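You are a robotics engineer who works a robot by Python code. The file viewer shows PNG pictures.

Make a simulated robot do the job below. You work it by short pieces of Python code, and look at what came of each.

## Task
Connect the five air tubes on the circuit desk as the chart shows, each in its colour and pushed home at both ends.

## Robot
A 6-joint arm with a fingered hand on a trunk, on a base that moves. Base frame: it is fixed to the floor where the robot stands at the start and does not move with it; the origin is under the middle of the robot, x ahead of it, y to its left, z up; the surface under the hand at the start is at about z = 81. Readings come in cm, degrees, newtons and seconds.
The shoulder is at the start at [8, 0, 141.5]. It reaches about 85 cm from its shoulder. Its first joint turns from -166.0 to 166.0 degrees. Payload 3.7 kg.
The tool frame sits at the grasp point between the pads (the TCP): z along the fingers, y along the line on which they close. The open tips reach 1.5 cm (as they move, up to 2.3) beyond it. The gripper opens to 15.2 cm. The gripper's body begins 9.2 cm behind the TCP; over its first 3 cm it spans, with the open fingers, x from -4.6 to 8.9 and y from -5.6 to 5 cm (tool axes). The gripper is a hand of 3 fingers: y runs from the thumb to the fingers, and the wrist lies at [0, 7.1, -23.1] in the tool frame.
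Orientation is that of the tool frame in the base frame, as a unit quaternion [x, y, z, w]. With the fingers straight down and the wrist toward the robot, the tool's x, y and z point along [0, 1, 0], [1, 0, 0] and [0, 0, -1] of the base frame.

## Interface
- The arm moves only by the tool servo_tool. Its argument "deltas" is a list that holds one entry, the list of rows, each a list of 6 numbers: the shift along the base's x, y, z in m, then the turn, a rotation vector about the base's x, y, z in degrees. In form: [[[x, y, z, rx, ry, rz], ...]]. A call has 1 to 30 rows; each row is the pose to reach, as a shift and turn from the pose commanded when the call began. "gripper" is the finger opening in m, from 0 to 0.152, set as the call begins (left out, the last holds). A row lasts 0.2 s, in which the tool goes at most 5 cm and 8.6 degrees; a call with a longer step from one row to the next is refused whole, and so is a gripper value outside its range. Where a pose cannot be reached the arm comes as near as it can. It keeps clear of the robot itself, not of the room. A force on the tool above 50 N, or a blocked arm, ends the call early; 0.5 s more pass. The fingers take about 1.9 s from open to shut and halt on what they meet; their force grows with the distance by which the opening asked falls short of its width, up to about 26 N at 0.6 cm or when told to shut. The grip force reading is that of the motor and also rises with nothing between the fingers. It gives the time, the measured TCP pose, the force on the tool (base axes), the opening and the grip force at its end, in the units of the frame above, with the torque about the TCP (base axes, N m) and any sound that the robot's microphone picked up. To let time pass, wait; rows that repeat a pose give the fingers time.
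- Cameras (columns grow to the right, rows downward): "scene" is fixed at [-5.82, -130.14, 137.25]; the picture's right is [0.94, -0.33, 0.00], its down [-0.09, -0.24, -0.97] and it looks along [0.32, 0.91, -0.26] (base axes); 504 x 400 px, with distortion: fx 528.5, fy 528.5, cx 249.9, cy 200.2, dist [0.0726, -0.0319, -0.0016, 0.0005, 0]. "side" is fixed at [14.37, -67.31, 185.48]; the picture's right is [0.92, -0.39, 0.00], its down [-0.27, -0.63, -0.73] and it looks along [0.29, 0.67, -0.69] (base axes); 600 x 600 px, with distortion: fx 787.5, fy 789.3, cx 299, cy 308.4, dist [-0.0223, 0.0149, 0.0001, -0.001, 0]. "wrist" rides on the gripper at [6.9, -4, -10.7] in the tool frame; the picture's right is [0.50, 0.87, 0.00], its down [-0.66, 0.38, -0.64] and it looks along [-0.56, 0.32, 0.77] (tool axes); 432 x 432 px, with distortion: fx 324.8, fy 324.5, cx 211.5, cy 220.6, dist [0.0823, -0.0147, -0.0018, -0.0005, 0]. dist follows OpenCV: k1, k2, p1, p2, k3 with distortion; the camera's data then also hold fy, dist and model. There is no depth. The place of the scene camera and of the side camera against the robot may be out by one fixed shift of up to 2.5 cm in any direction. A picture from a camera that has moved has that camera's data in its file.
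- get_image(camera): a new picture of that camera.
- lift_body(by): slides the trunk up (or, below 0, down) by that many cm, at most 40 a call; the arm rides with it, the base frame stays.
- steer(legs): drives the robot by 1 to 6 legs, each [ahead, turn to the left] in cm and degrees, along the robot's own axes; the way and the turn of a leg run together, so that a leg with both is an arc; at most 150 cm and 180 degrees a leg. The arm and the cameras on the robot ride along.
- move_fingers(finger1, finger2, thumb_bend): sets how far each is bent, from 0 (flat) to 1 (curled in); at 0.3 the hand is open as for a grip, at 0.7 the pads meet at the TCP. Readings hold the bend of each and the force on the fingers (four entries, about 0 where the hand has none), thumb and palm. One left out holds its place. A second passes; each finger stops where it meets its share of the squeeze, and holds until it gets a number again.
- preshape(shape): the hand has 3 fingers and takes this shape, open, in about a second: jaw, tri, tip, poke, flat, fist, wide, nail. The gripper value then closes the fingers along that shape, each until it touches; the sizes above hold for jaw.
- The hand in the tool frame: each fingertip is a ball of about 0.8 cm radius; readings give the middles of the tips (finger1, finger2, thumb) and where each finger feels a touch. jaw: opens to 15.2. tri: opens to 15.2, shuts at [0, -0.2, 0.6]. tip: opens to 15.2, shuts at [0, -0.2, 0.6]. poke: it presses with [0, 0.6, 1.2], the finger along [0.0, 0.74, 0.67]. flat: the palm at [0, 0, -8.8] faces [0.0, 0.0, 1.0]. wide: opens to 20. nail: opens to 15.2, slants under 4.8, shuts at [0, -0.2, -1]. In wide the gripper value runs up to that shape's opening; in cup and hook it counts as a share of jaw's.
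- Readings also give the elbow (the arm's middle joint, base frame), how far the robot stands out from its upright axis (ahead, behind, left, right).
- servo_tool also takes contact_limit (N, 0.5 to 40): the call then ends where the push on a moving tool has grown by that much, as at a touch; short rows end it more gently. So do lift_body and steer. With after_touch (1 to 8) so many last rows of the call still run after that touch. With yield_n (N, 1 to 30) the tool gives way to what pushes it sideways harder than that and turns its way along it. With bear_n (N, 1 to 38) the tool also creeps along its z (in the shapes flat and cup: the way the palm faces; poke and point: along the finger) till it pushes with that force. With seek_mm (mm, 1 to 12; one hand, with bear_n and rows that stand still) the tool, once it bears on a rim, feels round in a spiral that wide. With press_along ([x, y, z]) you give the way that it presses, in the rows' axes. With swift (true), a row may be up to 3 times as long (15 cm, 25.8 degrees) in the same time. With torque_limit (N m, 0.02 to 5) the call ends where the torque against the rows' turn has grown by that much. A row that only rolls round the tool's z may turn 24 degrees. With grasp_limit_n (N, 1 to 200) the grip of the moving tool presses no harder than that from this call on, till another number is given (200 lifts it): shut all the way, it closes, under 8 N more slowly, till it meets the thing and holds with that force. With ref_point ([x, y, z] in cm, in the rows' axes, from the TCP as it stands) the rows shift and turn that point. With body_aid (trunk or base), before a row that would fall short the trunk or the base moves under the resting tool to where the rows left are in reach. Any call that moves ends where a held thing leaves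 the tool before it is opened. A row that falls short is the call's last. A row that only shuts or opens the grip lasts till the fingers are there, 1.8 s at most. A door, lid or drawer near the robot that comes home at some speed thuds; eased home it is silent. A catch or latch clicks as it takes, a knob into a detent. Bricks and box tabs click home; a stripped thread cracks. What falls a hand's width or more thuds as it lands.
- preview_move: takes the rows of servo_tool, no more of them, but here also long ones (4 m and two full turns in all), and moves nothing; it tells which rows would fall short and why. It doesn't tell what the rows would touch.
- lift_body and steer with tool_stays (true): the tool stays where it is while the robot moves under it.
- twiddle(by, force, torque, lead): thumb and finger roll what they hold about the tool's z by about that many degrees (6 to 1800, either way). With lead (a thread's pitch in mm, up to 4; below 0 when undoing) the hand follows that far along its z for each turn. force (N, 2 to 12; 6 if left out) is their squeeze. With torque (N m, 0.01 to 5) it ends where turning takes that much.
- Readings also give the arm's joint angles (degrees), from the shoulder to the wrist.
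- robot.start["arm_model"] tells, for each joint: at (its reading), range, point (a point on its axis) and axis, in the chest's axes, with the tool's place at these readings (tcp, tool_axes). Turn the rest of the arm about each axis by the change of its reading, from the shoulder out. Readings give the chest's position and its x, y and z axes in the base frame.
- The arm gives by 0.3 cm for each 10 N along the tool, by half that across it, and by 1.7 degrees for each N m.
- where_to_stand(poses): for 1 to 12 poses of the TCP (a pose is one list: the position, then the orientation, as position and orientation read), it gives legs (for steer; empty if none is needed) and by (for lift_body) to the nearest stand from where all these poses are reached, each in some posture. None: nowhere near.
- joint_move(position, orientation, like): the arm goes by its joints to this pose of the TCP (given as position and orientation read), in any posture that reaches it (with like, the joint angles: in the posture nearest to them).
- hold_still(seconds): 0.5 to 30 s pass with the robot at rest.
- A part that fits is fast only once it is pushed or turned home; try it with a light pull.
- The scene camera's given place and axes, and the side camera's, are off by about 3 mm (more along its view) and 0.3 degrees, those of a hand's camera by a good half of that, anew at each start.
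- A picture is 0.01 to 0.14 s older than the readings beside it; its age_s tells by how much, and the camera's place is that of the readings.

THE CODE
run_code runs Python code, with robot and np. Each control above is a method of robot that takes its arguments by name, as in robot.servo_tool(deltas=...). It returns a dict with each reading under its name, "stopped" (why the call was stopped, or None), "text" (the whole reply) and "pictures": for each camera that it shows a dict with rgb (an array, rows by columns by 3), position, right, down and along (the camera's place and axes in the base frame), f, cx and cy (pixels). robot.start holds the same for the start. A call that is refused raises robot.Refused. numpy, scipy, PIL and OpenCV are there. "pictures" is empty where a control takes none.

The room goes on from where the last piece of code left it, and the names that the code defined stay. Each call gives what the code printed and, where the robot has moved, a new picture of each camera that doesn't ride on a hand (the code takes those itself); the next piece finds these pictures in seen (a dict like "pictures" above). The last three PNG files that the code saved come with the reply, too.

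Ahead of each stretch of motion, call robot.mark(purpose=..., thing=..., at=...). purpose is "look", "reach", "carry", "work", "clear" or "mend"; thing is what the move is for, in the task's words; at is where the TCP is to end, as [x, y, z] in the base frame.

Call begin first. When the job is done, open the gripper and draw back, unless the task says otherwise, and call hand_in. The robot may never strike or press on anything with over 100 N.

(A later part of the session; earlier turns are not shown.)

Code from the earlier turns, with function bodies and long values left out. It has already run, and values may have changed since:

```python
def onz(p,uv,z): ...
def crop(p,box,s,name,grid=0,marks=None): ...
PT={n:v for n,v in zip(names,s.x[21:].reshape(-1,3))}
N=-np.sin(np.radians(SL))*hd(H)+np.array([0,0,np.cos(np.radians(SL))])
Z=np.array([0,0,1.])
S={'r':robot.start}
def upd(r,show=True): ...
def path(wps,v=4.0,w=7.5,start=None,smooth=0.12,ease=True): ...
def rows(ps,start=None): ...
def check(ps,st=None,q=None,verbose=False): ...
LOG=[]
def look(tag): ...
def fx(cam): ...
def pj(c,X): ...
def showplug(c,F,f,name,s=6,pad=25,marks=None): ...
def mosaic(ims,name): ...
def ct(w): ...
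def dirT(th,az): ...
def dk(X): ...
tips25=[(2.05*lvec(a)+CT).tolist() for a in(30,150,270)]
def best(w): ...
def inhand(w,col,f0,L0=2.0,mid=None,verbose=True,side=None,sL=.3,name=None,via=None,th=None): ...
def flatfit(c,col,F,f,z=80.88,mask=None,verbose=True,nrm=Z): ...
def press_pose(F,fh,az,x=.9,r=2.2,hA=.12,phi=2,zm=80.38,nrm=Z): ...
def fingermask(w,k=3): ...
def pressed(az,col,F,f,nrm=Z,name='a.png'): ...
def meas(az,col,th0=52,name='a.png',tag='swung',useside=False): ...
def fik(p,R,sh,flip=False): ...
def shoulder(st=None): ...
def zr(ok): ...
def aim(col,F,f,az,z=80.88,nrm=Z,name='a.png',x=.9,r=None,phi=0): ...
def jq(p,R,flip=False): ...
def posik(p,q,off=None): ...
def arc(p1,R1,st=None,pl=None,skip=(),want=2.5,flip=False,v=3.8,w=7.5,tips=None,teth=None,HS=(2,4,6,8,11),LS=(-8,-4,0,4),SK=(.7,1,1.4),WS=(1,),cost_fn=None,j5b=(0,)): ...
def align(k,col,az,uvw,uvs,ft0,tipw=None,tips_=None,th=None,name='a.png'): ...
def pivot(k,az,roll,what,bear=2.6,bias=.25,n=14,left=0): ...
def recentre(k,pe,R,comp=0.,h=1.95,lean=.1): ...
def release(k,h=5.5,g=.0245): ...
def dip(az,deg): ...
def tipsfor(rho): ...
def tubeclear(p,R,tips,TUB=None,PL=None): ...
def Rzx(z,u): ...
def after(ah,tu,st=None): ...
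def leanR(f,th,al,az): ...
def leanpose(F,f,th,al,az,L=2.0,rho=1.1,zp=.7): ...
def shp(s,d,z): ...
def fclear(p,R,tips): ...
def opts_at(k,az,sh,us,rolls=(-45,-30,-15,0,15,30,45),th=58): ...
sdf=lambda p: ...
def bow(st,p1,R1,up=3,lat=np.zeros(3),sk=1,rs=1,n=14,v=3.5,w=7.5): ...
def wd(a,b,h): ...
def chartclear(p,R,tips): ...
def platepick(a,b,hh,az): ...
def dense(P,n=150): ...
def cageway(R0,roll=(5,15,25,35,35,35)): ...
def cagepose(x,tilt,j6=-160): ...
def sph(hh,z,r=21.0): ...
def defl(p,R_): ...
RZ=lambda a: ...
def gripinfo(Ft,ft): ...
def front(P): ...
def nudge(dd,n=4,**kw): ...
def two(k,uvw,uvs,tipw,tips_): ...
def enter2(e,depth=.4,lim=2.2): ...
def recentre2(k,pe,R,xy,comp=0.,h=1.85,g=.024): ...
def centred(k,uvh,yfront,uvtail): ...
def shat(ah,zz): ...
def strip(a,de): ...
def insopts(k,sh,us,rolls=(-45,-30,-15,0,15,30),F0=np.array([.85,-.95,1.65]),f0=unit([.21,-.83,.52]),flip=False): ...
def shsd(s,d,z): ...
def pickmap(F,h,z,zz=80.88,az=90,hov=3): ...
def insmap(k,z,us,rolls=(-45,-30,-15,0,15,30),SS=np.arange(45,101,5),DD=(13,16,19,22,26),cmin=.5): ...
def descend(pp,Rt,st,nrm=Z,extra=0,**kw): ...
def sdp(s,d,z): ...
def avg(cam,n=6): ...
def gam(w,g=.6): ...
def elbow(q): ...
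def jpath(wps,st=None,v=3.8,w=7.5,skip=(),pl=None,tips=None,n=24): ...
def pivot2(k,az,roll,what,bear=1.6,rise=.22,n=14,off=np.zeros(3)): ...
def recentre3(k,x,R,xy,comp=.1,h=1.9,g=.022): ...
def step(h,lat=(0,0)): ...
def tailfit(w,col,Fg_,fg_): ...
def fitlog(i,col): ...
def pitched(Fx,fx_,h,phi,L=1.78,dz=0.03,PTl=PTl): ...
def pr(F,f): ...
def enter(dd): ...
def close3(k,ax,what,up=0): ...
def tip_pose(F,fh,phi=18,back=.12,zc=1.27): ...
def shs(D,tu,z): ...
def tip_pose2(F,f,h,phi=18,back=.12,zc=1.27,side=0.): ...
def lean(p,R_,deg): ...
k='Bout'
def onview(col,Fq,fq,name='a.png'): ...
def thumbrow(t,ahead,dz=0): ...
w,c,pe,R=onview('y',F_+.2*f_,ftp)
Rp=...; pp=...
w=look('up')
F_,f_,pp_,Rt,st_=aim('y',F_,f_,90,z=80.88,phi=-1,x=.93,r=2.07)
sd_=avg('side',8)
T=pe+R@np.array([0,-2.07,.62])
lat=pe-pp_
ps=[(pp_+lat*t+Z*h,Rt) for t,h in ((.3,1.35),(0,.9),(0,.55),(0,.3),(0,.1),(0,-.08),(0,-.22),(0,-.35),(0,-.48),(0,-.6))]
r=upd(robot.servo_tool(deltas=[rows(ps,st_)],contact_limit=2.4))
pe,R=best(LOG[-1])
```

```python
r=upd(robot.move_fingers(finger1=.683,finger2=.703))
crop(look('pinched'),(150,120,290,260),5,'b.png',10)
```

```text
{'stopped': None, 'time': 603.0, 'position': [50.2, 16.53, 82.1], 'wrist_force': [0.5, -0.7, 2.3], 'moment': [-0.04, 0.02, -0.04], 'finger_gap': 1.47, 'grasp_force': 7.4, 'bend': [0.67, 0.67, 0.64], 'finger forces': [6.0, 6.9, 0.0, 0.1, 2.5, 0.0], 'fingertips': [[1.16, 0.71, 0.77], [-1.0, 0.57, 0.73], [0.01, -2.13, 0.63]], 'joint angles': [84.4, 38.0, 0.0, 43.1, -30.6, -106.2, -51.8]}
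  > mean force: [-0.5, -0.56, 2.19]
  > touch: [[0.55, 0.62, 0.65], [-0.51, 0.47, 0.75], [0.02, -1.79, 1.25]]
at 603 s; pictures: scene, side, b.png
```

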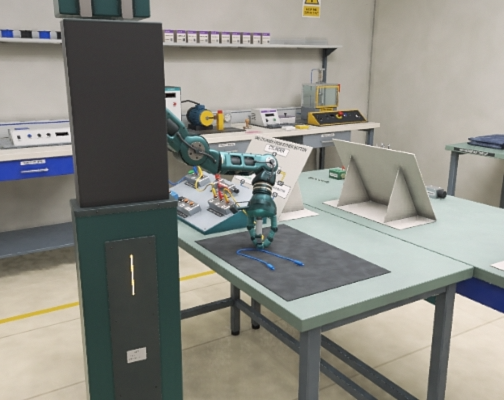

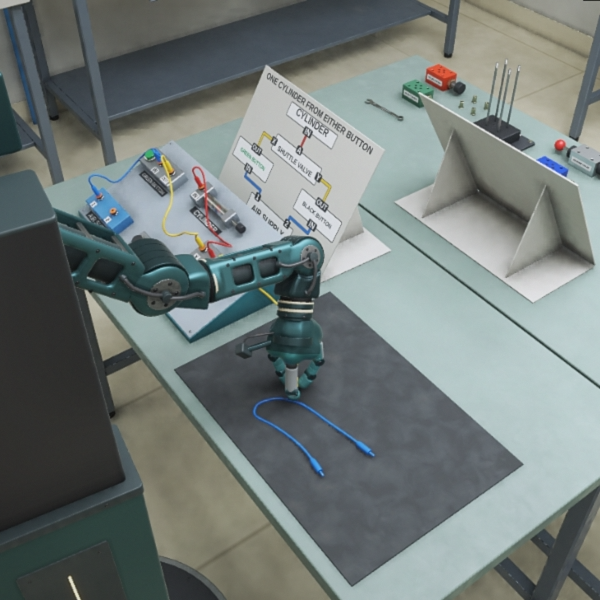

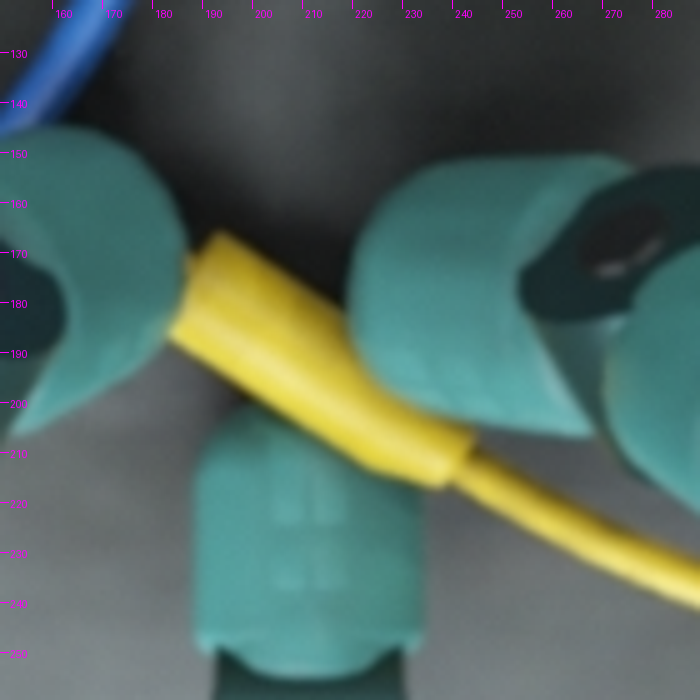

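```python
r=upd(robot.move_fingers(finger1=.686,finger2=.708))
ims=[crop(look('pinched'),(150,120,290,260),5,None,10)]
if min(r['finger forces'][:2])>6:
    robot.mark(purpose='carry',thing='second yellow tube, second plug, to BLACK BUTTON OUT',at=(PT[k]+2.5*N).tolist())
    r=upd(robot.servo_tool(deltas=[[[0,0,h*.016,0,0,0] for h in(.16,.48,.8,1)]]));ims.append(crop(look('lifted'),(150,120,290,260),5,None,10));fitlog(len(LOG)-1,'y')
mosaic(ims,'b.png')
```

```text
{'stopped': None, 'time': 603.9, 'position': [50.2, 16.52, 82.08], 'wrist_force': [0.5, -0.5, 1.6], 'moment': [-0.02, 0.04, 0.02], 'finger_gap': 1.53, 'grasp_force': 9.7, 'bend': [0.67, 0.69, 0.64], 'finger forces': [7.8, 8.9, 0.1, 0.0, 2.7, 0.0], 'fingertips': [[1.16, 0.71, 0.77], [-0.82, 0.57, 0.72], [0.01, -2.13, 0.63]], 'joint angles': [84.4, 38.0, 0.0, 43.1, -30.6, -106.2, -51.7]}
  > mean force: [0.03, -0.44, 2.12]
  > touch: [[0.57, 0.74, 0.64], [-0.4, 0.47, 0.5], [0.02, -1.73, 1.16]]
{'stopped': None, 'time': 605.1, 'position': [50.02, 16.61, 83.57], 'wrist_force': [0.1, -0.1, -0.7], 'moment': [0.02, -0.01, 0.02], 'finger_gap': 1.52, 'grasp_force': 6.9, 'bend': [0.66, 0.68, 0.64], 'finger forces': [7.3, 7.0, 0.0, 0.0, 0.4, 0.0], 'fingertips': [[1.2, 0.68, 0.8], [-0.88, 0.52, 0.73], [0.01, -2.13, 0.63]], 'joint angles': [84.4, 36.5, 0.0, 49.6, -31.3, -110.5, -54.4]}
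  > touch: [[0.55, 0.68, 0.81], [-0.32, 0.61, 0.78], [0.17, -1.36, 0.83]]
  > joints allow a turn about the tool's z of: [230.0, -110.0]
285 lifted xmid 0.13 F [ 0.26 -1.23  1.33] th 70 az -86 L 1.92 thumb [ 0.01 -2.13  0.63] ahead 0.59 lat 1.01 side -0.33
285 lifted xmid 0.13 F [ 0.26 -1.23  1.33] th 70 az -86 L 1.92 thumb [ 0.01 -2.13  0.63] ahead 0.59 lat 1.01 side -0.33
at 605 s; pictures: scene, side, b.png
```

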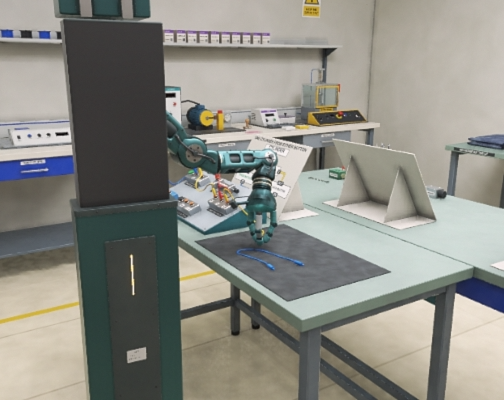

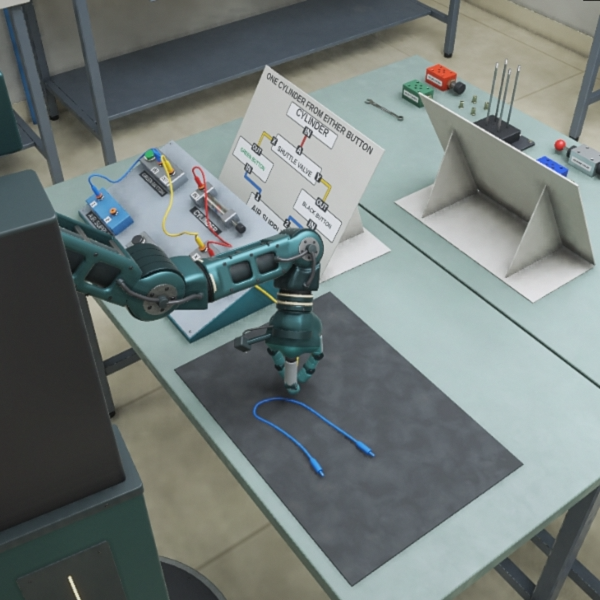

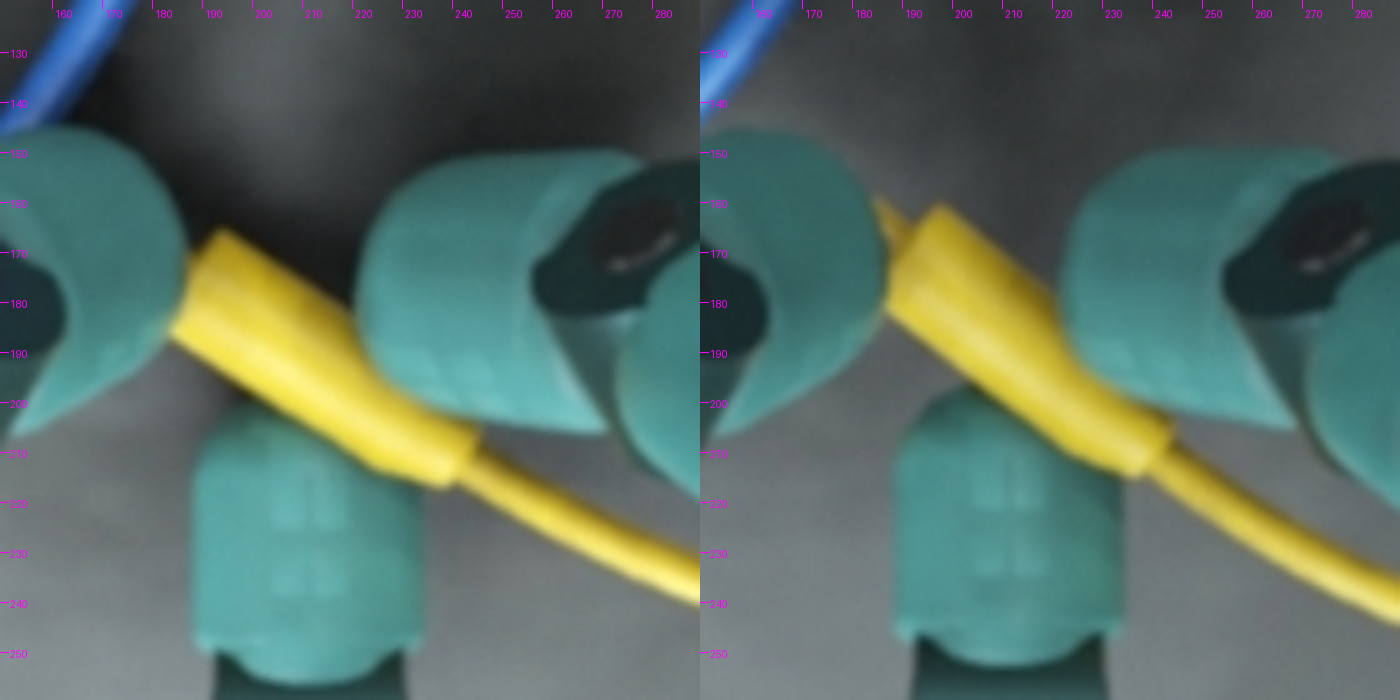

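```python
w=look('lifted');print(S['r']['text']);fitlog(len(LOG)-1,'y')
for i,l in enumerate(LOG):
    if l['tag'] in('lifted','swung'): 
        tp=np.array(l['tips']);print(i,l['tag'],((tp[0]+tp[1])/2).round(2),tp.round(2).tolist())
mosaic([crop(gam(w,.7),(120,90,320,290),4,None,10),crop(fx('side'),(200,330,420,520),4,None,20)],'a.png')
```

```text
time: 605.1
position: [50.02, 16.61, 83.57]
orientation: [0.26, 0.966, 0.006, 0.005]
wrist_force: [0.1, -0.1, -0.7]
moment: [0.02, -0.01, 0.02]
finger_gap: 1.52
grasp_force: 6.9
shape: fingers
bend: [0.66, 0.68, 0.64]
finger forces: [7.3, 7.0, 0.0, 0.0, 0.4, 0.0]
fingertips: [[1.2, 0.68, 0.8], [-0.88, 0.52, 0.73], [0.01, -2.13, 0.63]]
touch: [[0.55, 0.68, 0.81], [-0.32, 0.61, 0.78], [0.17, -1.36, 0.83]]
joint angles: [84.4, 36.5, 0.0, 49.6, -31.3, -110.5, -54.4]
elbow: [27.94, 18.04, 112.35]
joints allow a turn about the tool's z of: [230.0, -110.0]
trunk travel left (down, up): [-73.5, 10.5]
robot x, y, heading: [6.14, 5.92, 94.3]
stands out: [26.8, 26.8, 30.4, 53.8]
chest position: [5.76, 6.01, 137.39]
chest axes: [[-0.0764, 0.9971, 0.0], [-0.9971, -0.0764, 0.0002], [0.0002, 0.0, 1.0]]
286 lifted xmid 0.13 F [ 0.26 -1.23  1.33] th 70 az -86 L 1.92 thumb [ 0.01 -2.13  0.63] ahead 0.59 lat 1.01 side -0.33
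286 lifted xmid 0.13 F [ 0.26 -1.23  1.33] th 70 az -86 L 1.92 thumb [ 0.01 -2.13  0.63] ahead 0.59 lat 1.01 side -0.33
21 lifted [0.03 0.99 0.76] [[1.78, 0.99, 0.88], [-1.72, 0.99, 0.65], [-0.01, -0.12, 0.09]]
27 lifted [-0.39  0.87  0.75] [[1.21, 0.7, 0.76], [-1.99, 1.04, 0.74], [0.06, -1.23, 0.69]]
28 swung [-0.28  0.82  0.8 ] [[1.21, 0.7, 0.76], [-1.76, 0.95, 0.85], [0.07, -1.37, 0.59]]
29 swung [-0.2   0.79  0.9 ] [[1.21, 0.7, 0.76], [-1.61, 0.88, 1.03], [0.04, -1.15, 0.6]]
30 swung [0.02 0.48 0.64] [[0.9, 0.5, 0.6], [-0.87, 0.46, 0.69], [0.06, -1.4, 0.72]]
31 swung [0.22 0.36 0.44] [[0.78, 0.41, 0.52], [-0.35, 0.3, 0.36], [0.0, -1.19, 0.58]]
36 swung [-0.07  0.68  0.65] [[1.07, 0.61, 0.54], [-1.21, 0.75, 0.76], [-0.02, -1.52, 0.7]]
53 lifted [0.6  0.8  0.56] [[1.99, 1.13, 0.69], [-0.79, 0.47, 0.44], [0.02, -1.41, 0.72]]
54 swung [0.36 0.61 0.58] [[1.43, 0.83, 0.77], [-0.7, 0.39, 0.39], [0.02, -1.55, 0.75]]
55 swung [0.26 0.58 0.6 ] [[1.31, 0.65, 0.7], [-0.79, 0.51, 0.51], [-0.02, -1.31, 0.76]]
67 lifted [0.06 0.54 0.88] [[1.12, 0.6, 0.78], [-1.01, 0.48, 0.97], [0.03, -2.05, 0.62]]
68 swung [-0.06  0.61  0.86] [[1.01, 0.59, 0.74], [-1.12, 0.63, 0.99], [0.02, -0.82, 0.5]]
83 lifted [-0.02  0.52  0.84] [[1.09, 0.51, 0.79], [-1.12, 0.54, 0.89], [0.1, -2.11, 0.57]]
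84 swung [-0.03  0.64  0.66] [[0.94, 0.6, 0.68], [-1.0, 0.69, 0.64], [0.06, -1.77, 0.85]]
85 swung [-0.03  0.64  0.66] [[0.94, 0.6, 0.68], [-1.0, 0.69, 0.64], [0.06, -1.77, 0.85]]
86 swung [0.01 0.39 0.58] [[0.8, 0.39, 0.58], [-0.79, 0.39, 0.58], [0.03, -1.0, 0.52]]
92 lifted [0.18 0.58 0.63] [[1.27, 0.65, 0.66], [-0.9, 0.51, 0.6], [0.0, -2.15, 0.56]]
93 swung [0.32 0.63 0.7 ] [[1.48, 0.85, 0.82], [-0.84, 0.41, 0.58], [-0.02, -1.36, 0.6]]
94 swung [0.25 0.64 0.78] [[1.34, 0.83, 0.89], [-0.85, 0.46, 0.67], [0.02, -1.18, 0.58]]
106 lifted [0.45 0.84 0.69] [[1.86, 1.15, 0.7], [-0.96, 0.52, 0.68], [0.0, -1.33, 0.76]]
111 lifted [0.58 0.66 0.54] [[1.76, 0.98, 0.74], [-0.6, 0.34, 0.35], [-0.03, -1.6, 0.74]]
112 swung [0.4  0.48 0.48] [[1.3, 0.75, 0.67], [-0.51, 0.21, 0.29], [-0.01, -1.68, 0.82]]
113 swung [0.34 0.54 0.62] [[1.21, 0.73, 0.79], [-0.52, 0.34, 0.44], [0.01, -1.54, 0.78]]
124 swung [-0.2   0.7   0.74] [[1.15, 0.55, 0.72], [-1.54, 0.85, 0.76], [-0.04, -1.3, 0.67]]
125 swung [-0.11  0.57  0.62] [[0.88, 0.49, 0.57], [-1.1, 0.65, 0.67], [0.0, -1.41, 0.81]]
126 swung [-0.5   0.36  0.44] [[0.11, 0.08, 0.21], [-1.1, 0.65, 0.67], [-0.01, -1.7, 1.01]]
146 lifted [0.24 0.55 0.68] [[1.28, 0.63, 0.76], [-0.81, 0.47, 0.61], [-0.11, -2.01, 0.58]]
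147 swung [0.26 0.63 0.72] [[1.33, 0.79, 0.84], [-0.81, 0.47, 0.61], [0.0, -1.53, 0.84]]
148 swung [0.28 0.66 0.66] [[1.33, 0.79, 0.84], [-0.78, 0.52, 0.47], [-0.01, -1.98, 1.02]]
149 swung [1.08 0.33 0.28] [[1.67, 0.97, 0.86], [0.49, -0.31, -0.3], [0.04, -2.75, 0.9]]
154 lifted [0.35 0.64 0.62] [[1.45, 0.85, 0.62], [-0.75, 0.42, 0.63], [0.03, -2.1, 0.54]]
155 swung [0.35 0.64 0.62] [[1.45, 0.85, 0.62], [-0.75, 0.42, 0.63], [0.03, -2.1, 0.54]]
156 swung [0.39 0.57 0.75] [[1.5, 0.76, 0.85], [-0.72, 0.38, 0.65], [0.06, -1.0, 0.71]]
170 lifted [0.66 0.56 0.55] [[1.58, 0.94, 0.76], [-0.27, 0.18, 0.33], [0.0, -2.09, 0.61]]
177 lifted [0.22 0.57 0.72] [[1.28, 0.69, 0.78], [-0.84, 0.46, 0.65], [-0.02, -2.02, 0.65]]
178 swung [0.18 0.6  0.73] [[1.3, 0.7, 0.64], [-0.93, 0.49, 0.81], [0.04, -1.23, 0.74]]
197 lifted [0.18 0.66 0.8 ] [[1.27, 0.8, 0.84], [-0.91, 0.53, 0.76], [0.02, -2.09, 0.61]]
198 swung [0.18 0.61 0.7 ] [[1.27, 0.8, 0.84], [-0.9, 0.42, 0.55], [0.07, -1.47, 0.53]]
220 lifted [0.23 0.56 0.73] [[1.29, 0.65, 0.72], [-0.84, 0.48, 0.74], [0.11, -2.01, 0.67]]
221 swung [0.23 0.56 0.76] [[1.3, 0.65, 0.78], [-0.84, 0.48, 0.74], [0.01, -0.58, 0.39]]
222 swung [0.18 0.58 0.68] [[1.19, 0.69, 0.61], [-0.84, 0.48, 0.74], [0.06, -1.42, 0.4]]
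225 swung [-0.08  0.59  0.6 ] [[0.98, 0.6, 0.43], [-1.14, 0.58, 0.76], [0.06, -1.42, 0.4]]
240 lifted [0.08 0.66 0.72] [[1.2, 0.71, 0.73], [-1.04, 0.62, 0.7], [-0.02, -2.16, 0.72]]
241 swung [0.34 0.38 0.64] [[1.07, 0.55, 0.68], [-0.38, 0.21, 0.6], [0.0, -1.18, 0.59]]
247 lifted [0.09 0.68 0.74] [[1.15, 0.68, 0.8], [-0.97, 0.68, 0.67], [0.01, -2.15, 0.7]]
252 lifted [0.47 0.64 0.67] [[1.51, 0.94, 0.79], [-0.57, 0.33, 0.55], [-0.01, -1.96, 0.67]]
253 swung [0.22 0.5  0.58] [[1.0, 0.66, 0.61], [-0.57, 0.33, 0.55], [0.04, -1.18, 0.56]]
258 lifted [-0.06  0.66  0.74] [[1.02, 0.61, 0.57], [-1.14, 0.7, 0.92], [0.01, -1.45, 0.59]]
285 lifted [0.16 0.6  0.76] [[1.2, 0.68, 0.8], [-0.88, 0.52, 0.73], [0.01, -2.13, 0.63]]
286 lifted [0.16 0.6  0.76] [[1.2, 0.68, 0.8], [-0.88, 0.52, 0.73], [0.01, -2.13, 0.63]]
at 605 s; pictures: a.png
```

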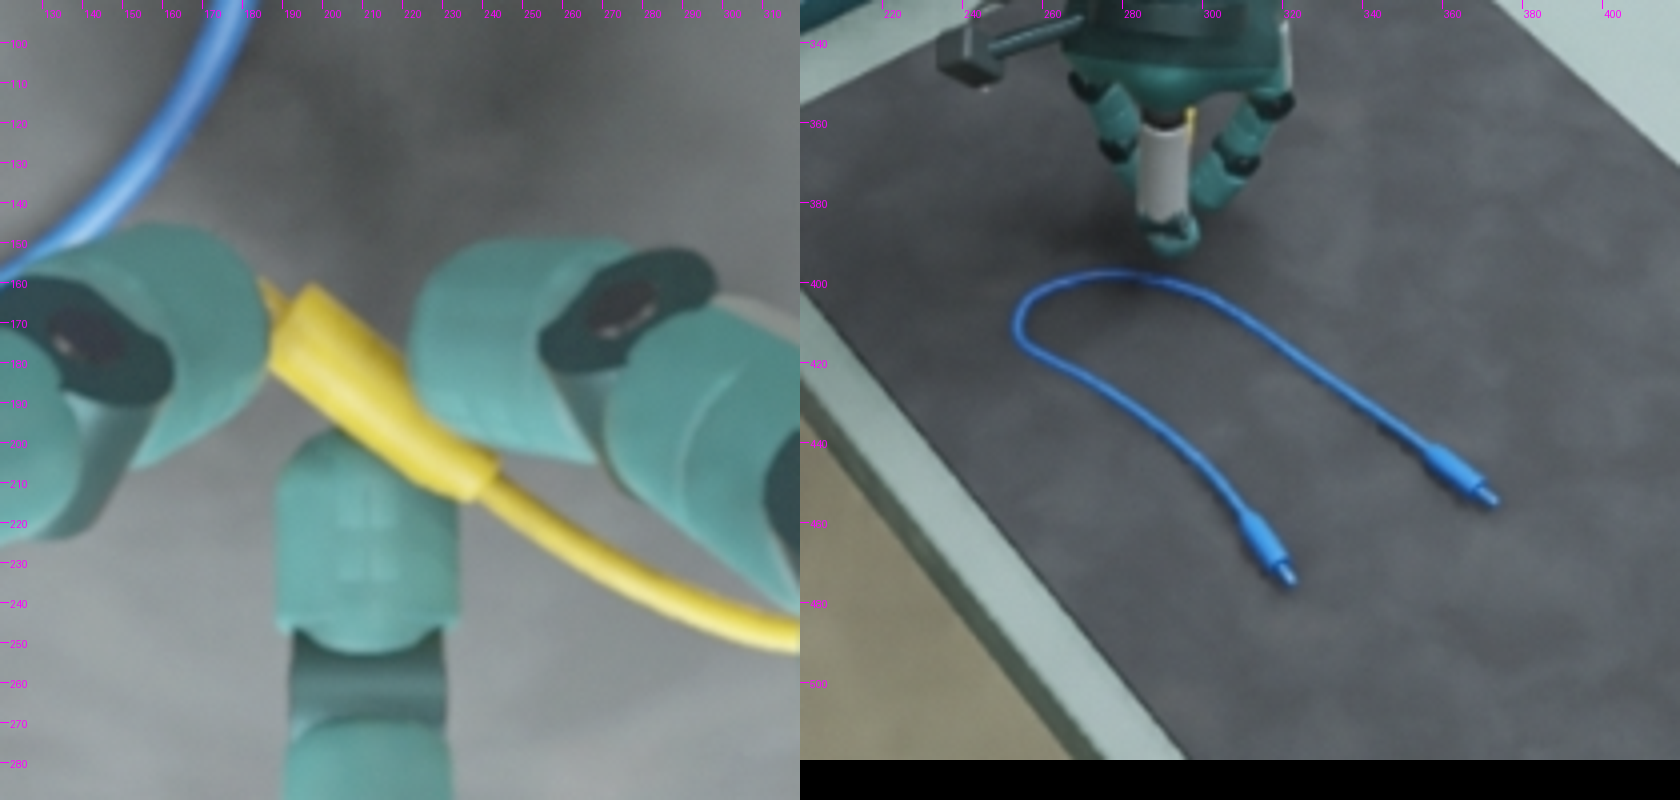

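```python
robot.mark(purpose='carry',thing='yellow tube, second plug, to BLACK BUTTON OUT',at=(PT['Bout']+2.5*N).tolist())
r=upd(robot.move_fingers(finger2=.713))
w=look('lifted');fitlog(len(LOG)-1,'y');crop(gam(w,.7),(140,120,300,260),5,'a.png',10)
```

```text
{'stopped': None, 'time': 605.9, 'position': [50.02, 16.59, 83.56], 'wrist_force': [-0.2, 0.0, 0.3], 'moment': [-0.02, 0.0, 0.04], 'finger_gap': 1.59, 'grasp_force': 8.4, 'bend': [0.66, 0.7, 0.64], 'finger forces': [8.0, 8.1, 0.1, 0.0, 0.6, 0.0], 'fingertips': [[1.31, 0.76, 0.72], [-0.81, 0.48, 0.63], [0.01, -2.13, 0.63]], 'joint angles': [84.4, 36.5, 0.0, 49.5, -31.3, -110.5, -54.4]}
  > mean force: [0.24, -0.22, 0.0]
  > touch: [[0.84, 0.7, 0.63], [-0.22, 0.48, 0.55], [0.15, -1.33, 0.91]]
287 lifted xmid 0.22 F [ 0.4  -1.2   1.21] th 69 az -83 L 1.90 thumb [ 0.01 -2.13  0.63] ahead 0.61 lat 0.99 side -0.52
287 lifted xmid 0.22 F [ 0.39 -1.2   1.22] th 69 az -83 L 1.90 thumb [ 0.01 -2.13  0.63] ahead 0.61 lat 0.99 side -0.51
at 606 s; pictures: scene, side, a.png
```

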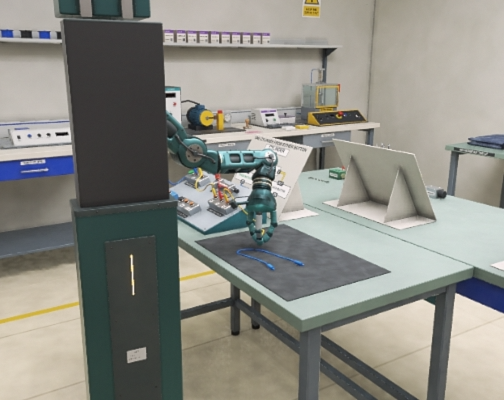

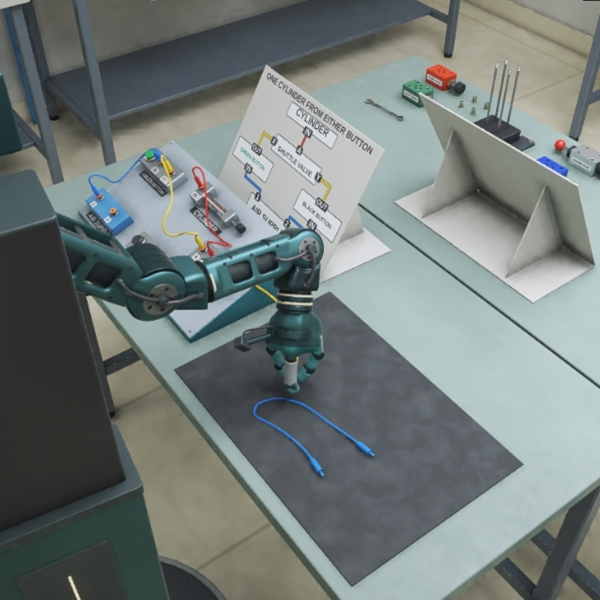

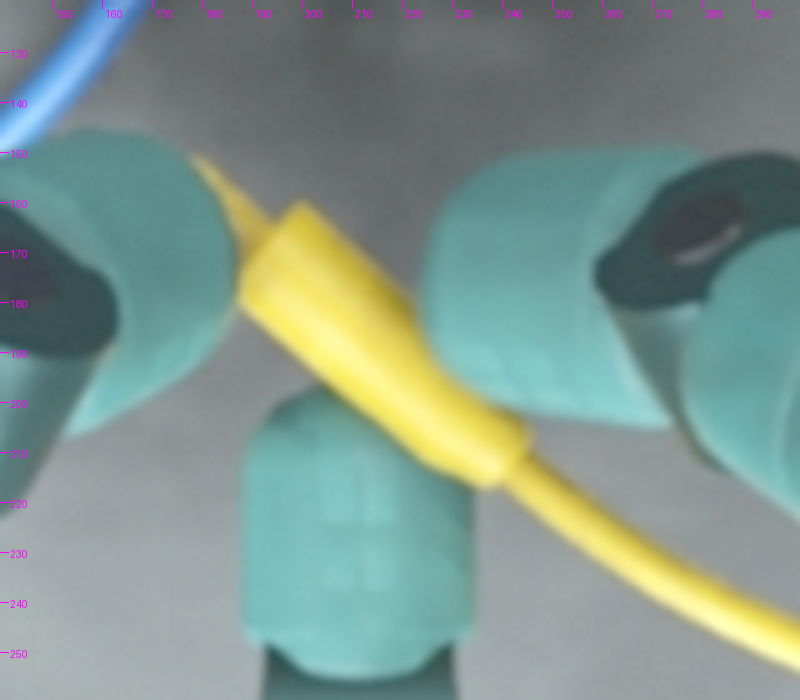

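```python
r=upd(robot.move_fingers(thumb_bend=.68))
Ft,ft=meas(90,'y',55);gripinfo(Ft,ft);fitlog(len(LOG)-1,'y')
```

```text
{'stopped': None, 'time': 607.2, 'position': [50.02, 16.6, 83.56], 'wrist_force': [0.1, 0.0, 0.0], 'moment': [0.0, -0.01, -0.01], 'finger_gap': 1.05, 'grasp_force': 5.6, 'bend': [0.67, 0.67, 0.64], 'finger forces': [5.6, 5.6, 0.0, 0.0, 0.0, 0.0], 'fingertips': [[1.17, 0.66, 0.77], [-1.12, 0.59, 0.69], [-0.01, -1.61, 0.5]], 'joint angles': [84.4, 36.5, 0.0, 49.5, -31.3, -110.5, -54.4]}
  > mean force: [0.07, 0.09, -0.23]
  > touch: [[0.54, 0.77, 0.75], [-0.44, 0.67, 0.82], -]
mid [0.05 0.72 0.78] via None
F [ 0.24 -1.2   0.84] tip [ 0.4  -2.03  0.9 ] theta 86.4 az -78.6 L 1.91 off [0.19 0.04 0.06]
ahead of sleeve front -1.64 lateral 1.28
ahead of sleeve front -2.03 lateral 0.98
ahead of sleeve front 0.33 lateral 0.49
288 swung xmid -0.01 F [-0.1  -1.09  1.46] th 65 az -90 L 1.86 thumb [-0.01 -1.61  0.5 ] ahead 0.06 lat 1.09 side 0.07
288 swung xmid -0.01 F [-0.1  -1.09  1.46] th 65 az -90 L 1.86 thumb [-0.01 -1.61  0.5 ] ahead 0.06 lat 1.09 side 0.07
at 608 s; pictures: scene, side, a.png
```

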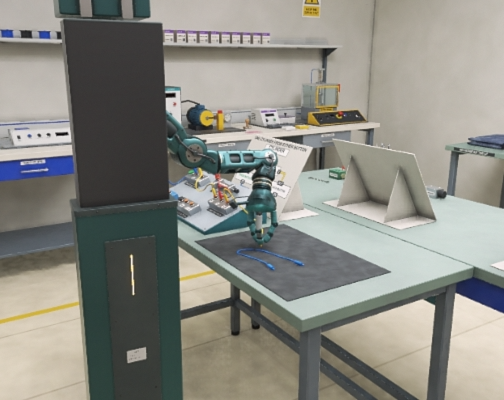

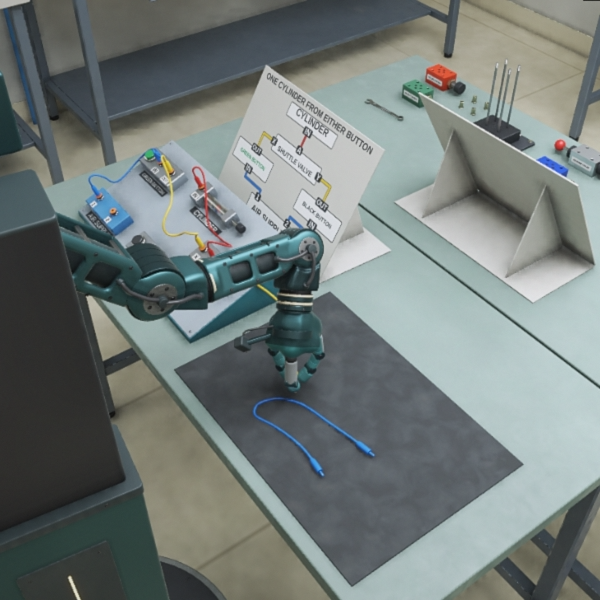

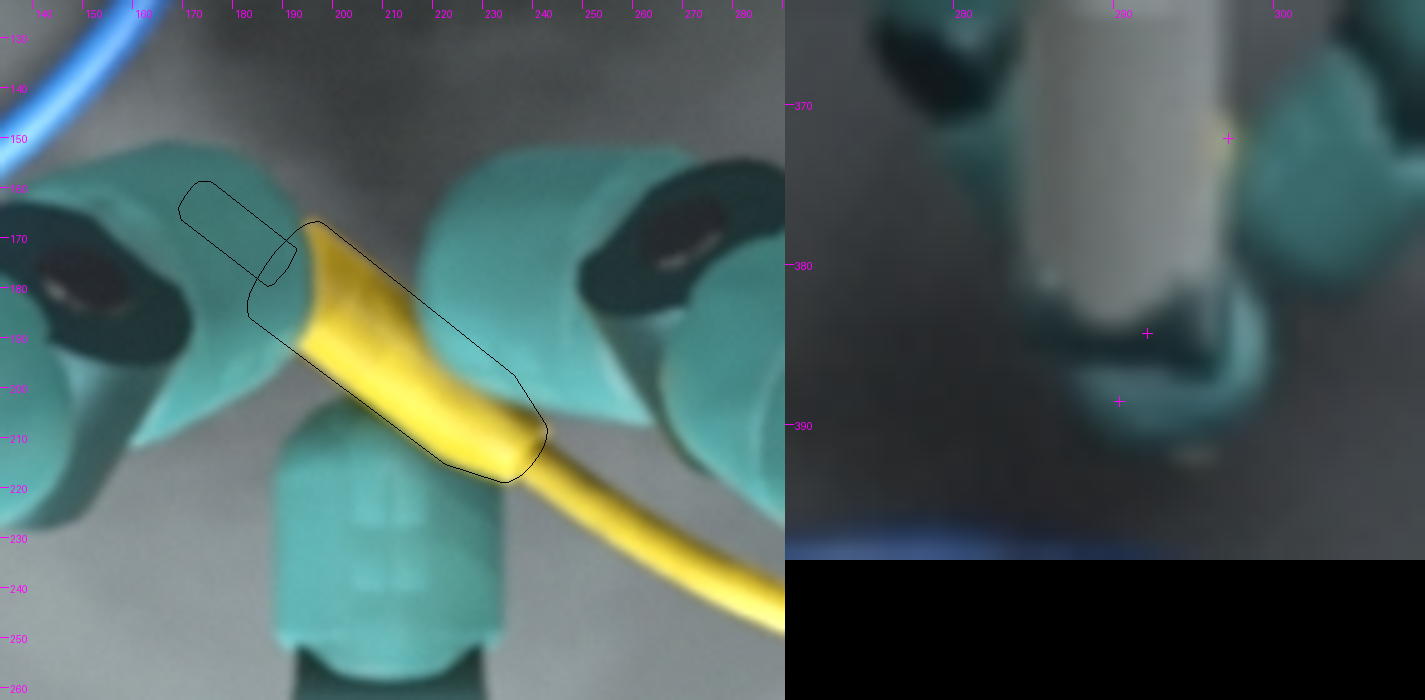

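```python
r=robot.get_image(camera='wrist');print(r['text'])
w=look('swung');pe,R=best(w);sd_=avg('side',20);sc_=avg('scene',24)
m=np.array([.02,.62,.73])
ims=[]
Ms=[]
for th in (45,55,65):
    f=dirT(th,-90);F=m+1.86*f;Ms.append(pe+R@(F+.96*f))
Ms=np.array(Ms)
tp=np.array([pe+R@t for t in np.array(S['r']['fingertips'])])
for c,hw,s in((sd_,18,22),(sc_,13,30)):
    u=pj(c,pe)[0].astype(int);print(pj(c,Ms).round(1),pj(c,tp).round(1))
    ims.append(crop(gam(c,.7),(u[0]-hw,u[1]-hw+3,u[0]+hw,u[1]+hw+3),s,None,5,marks=pj(c,np.vstack([Ms,tp]))))
mosaic(ims,'a.png')
```

```text
taken
[[293.4 392.2]
 [293.2 392.2]
 [292.9 391.7]] [[288.3 375.6]
 [301.1 376.7]
 [293.2 385. ]]
[[259.7 247.2]
 [259.5 246.4]
 [259.4 245.4]] [[257.2 238.9]
 [264.3 239.2]
 [259.7 240.8]]
at 608 s; pictures: a.png
```

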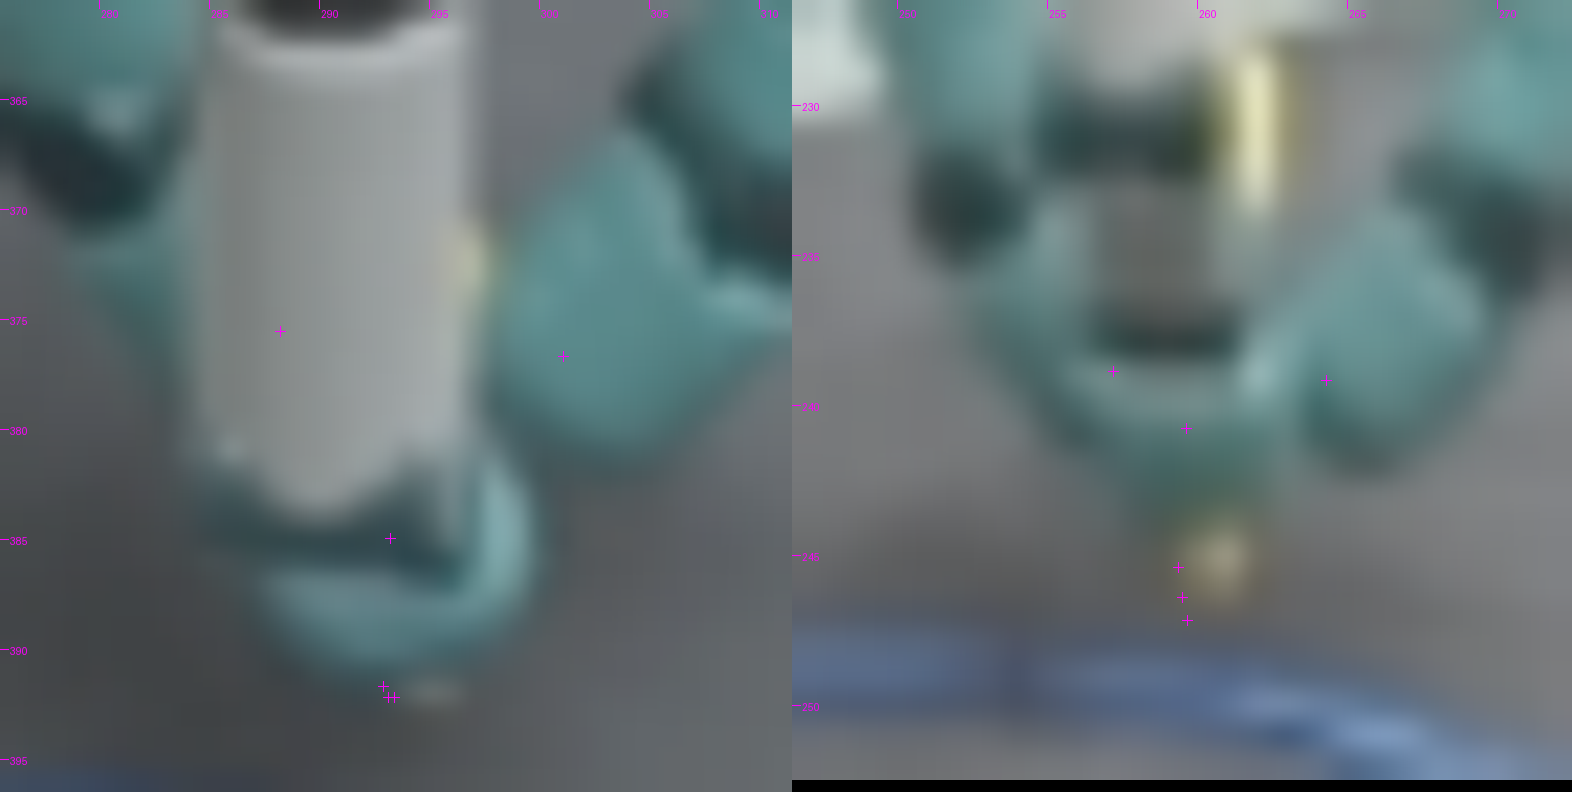

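```python
r=upd(robot.move_fingers(finger2=.711))
w=look('swung');fitlog(len(LOG)-1,'y');crop(gam(w,.7),(140,120,300,260),5,'a.png',10)
```

```text
{'stopped': None, 'time': 608.6, 'position': [50.02, 16.59, 83.56], 'wrist_force': [-0.5, 0.5, 0.2], 'moment': [0.0, 0.0, 0.02], 'finger_gap': 0.55, 'grasp_force': 9.3, 'bend': [0.67, 0.68, 0.68], 'finger forces': [8.3, 8.9, 0.0, 0.0, 1.3, 0.0], 'fingertips': [[1.17, 0.66, 0.77], [-0.97, 0.67, 0.58], [-0.1, -0.93, 0.48]], 'joint angles': [84.4, 36.5, 0.0, 49.5, -31.3, -110.5, -54.4]}
  > mean force: [0.05, 0.04, -0.08]
  > touch: [[0.5, 0.82, 0.66], [-0.4, 0.65, 0.68], [0.0, -0.67, 1.01]]
290 swung xmid 0.07 F [-0.08 -0.88  1.83] th 53 az -92 L 1.93 thumb [-0.1  -0.93  0.48] ahead -0.78 lat 1.10 side -0.10
290 swung xmid 0.07 F [-0.08 -0.88  1.83] th 53 az -92 L 1.93 thumb [-0.1  -0.93  0.48] ahead -0.78 lat 1.10 side -0.10
at 609 s; pictures: scene, side, a.png
```

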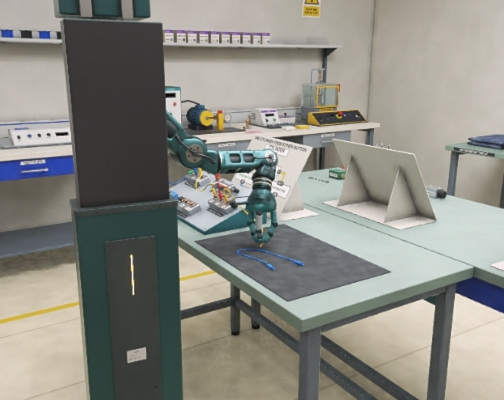

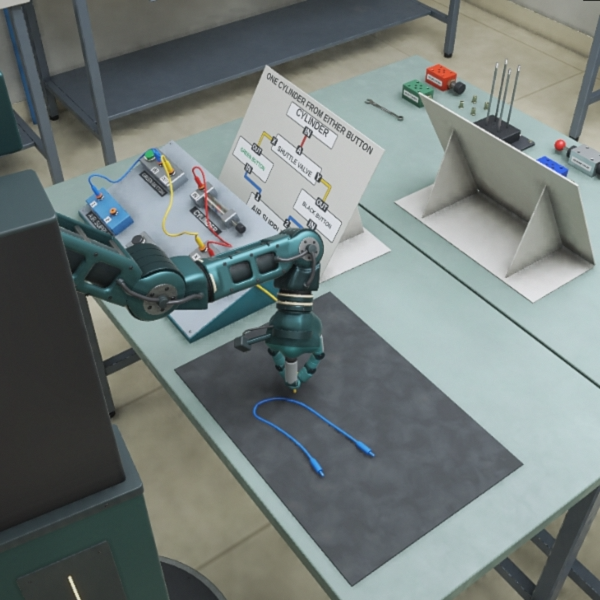

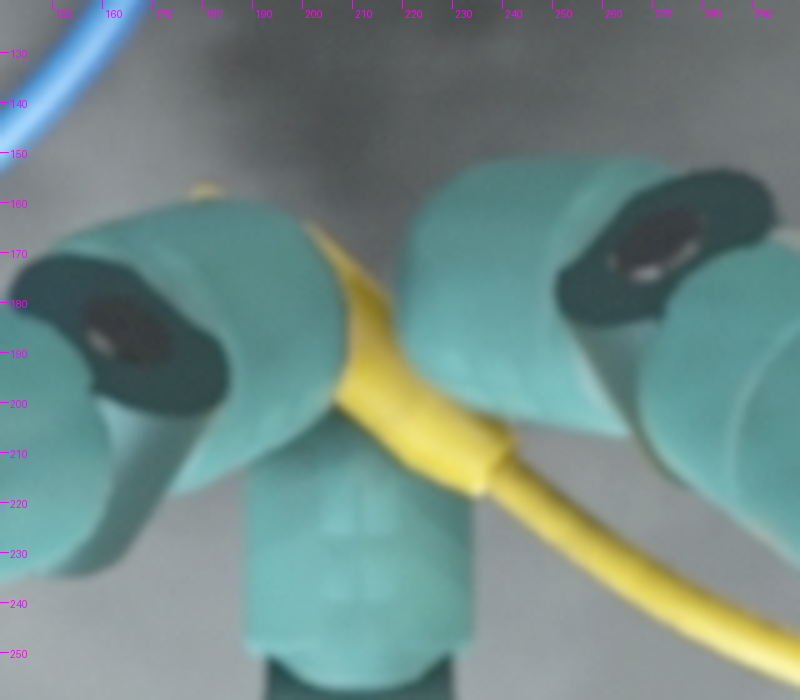

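```python
w=look('swung');pe,R=best(w);sd_=avg('side',20);sc_=avg('scene',24)
m=np.array([.07,.68,.67])
Ft,ft=inhand(w,'y',dirT(53,-90),1.9,m)
Ms=np.array([pe+R@(Ft+.96*ft),pe+R@Ft])
tp=np.array([pe+R@t for t in np.array(S['r']['fingertips'])])
ims=[showplug(ct(w),Ft,ft,None,6,25)]
for c,hw,s in((sd_,14,20),(sc_,10,28)):
    u=pj(c,pe+R@Ft)[0].astype(int);print(pj(c,Ms).round(1),pj(c,tp).round(1))
    ims.append(crop(gam(c,.7),(u[0]-hw,u[1]-hw-3,u[0]+hw,u[1]+hw-3),s,None,5,marks=pj(c,np.vstack([Ms,tp]))))
mosaic(ims,'a.png');gripinfo(Ft,ft)
```

```text
F [-0.13 -0.85  1.93] tip [-0.19 -1.49  2.48] theta 49.6 az -95.0 L 1.99 off [0.07 0.02 0.03]
[[294.5 392.6]
 [294.6 387.1]] [[288.3 375.6]
 [300.3 375.9]
 [294.3 382. ]]
[[260.3 246.9]
 [260.5 244.3]] [[257.2 238.9]
 [263.9 238.8]
 [260.3 240. ]]
ahead of sleeve front -1.98 lateral 1.18
ahead of sleeve front -1.97 lateral 0.97
ahead of sleeve front -0.88 lateral 1.16
at 609 s; pictures: a.png
```

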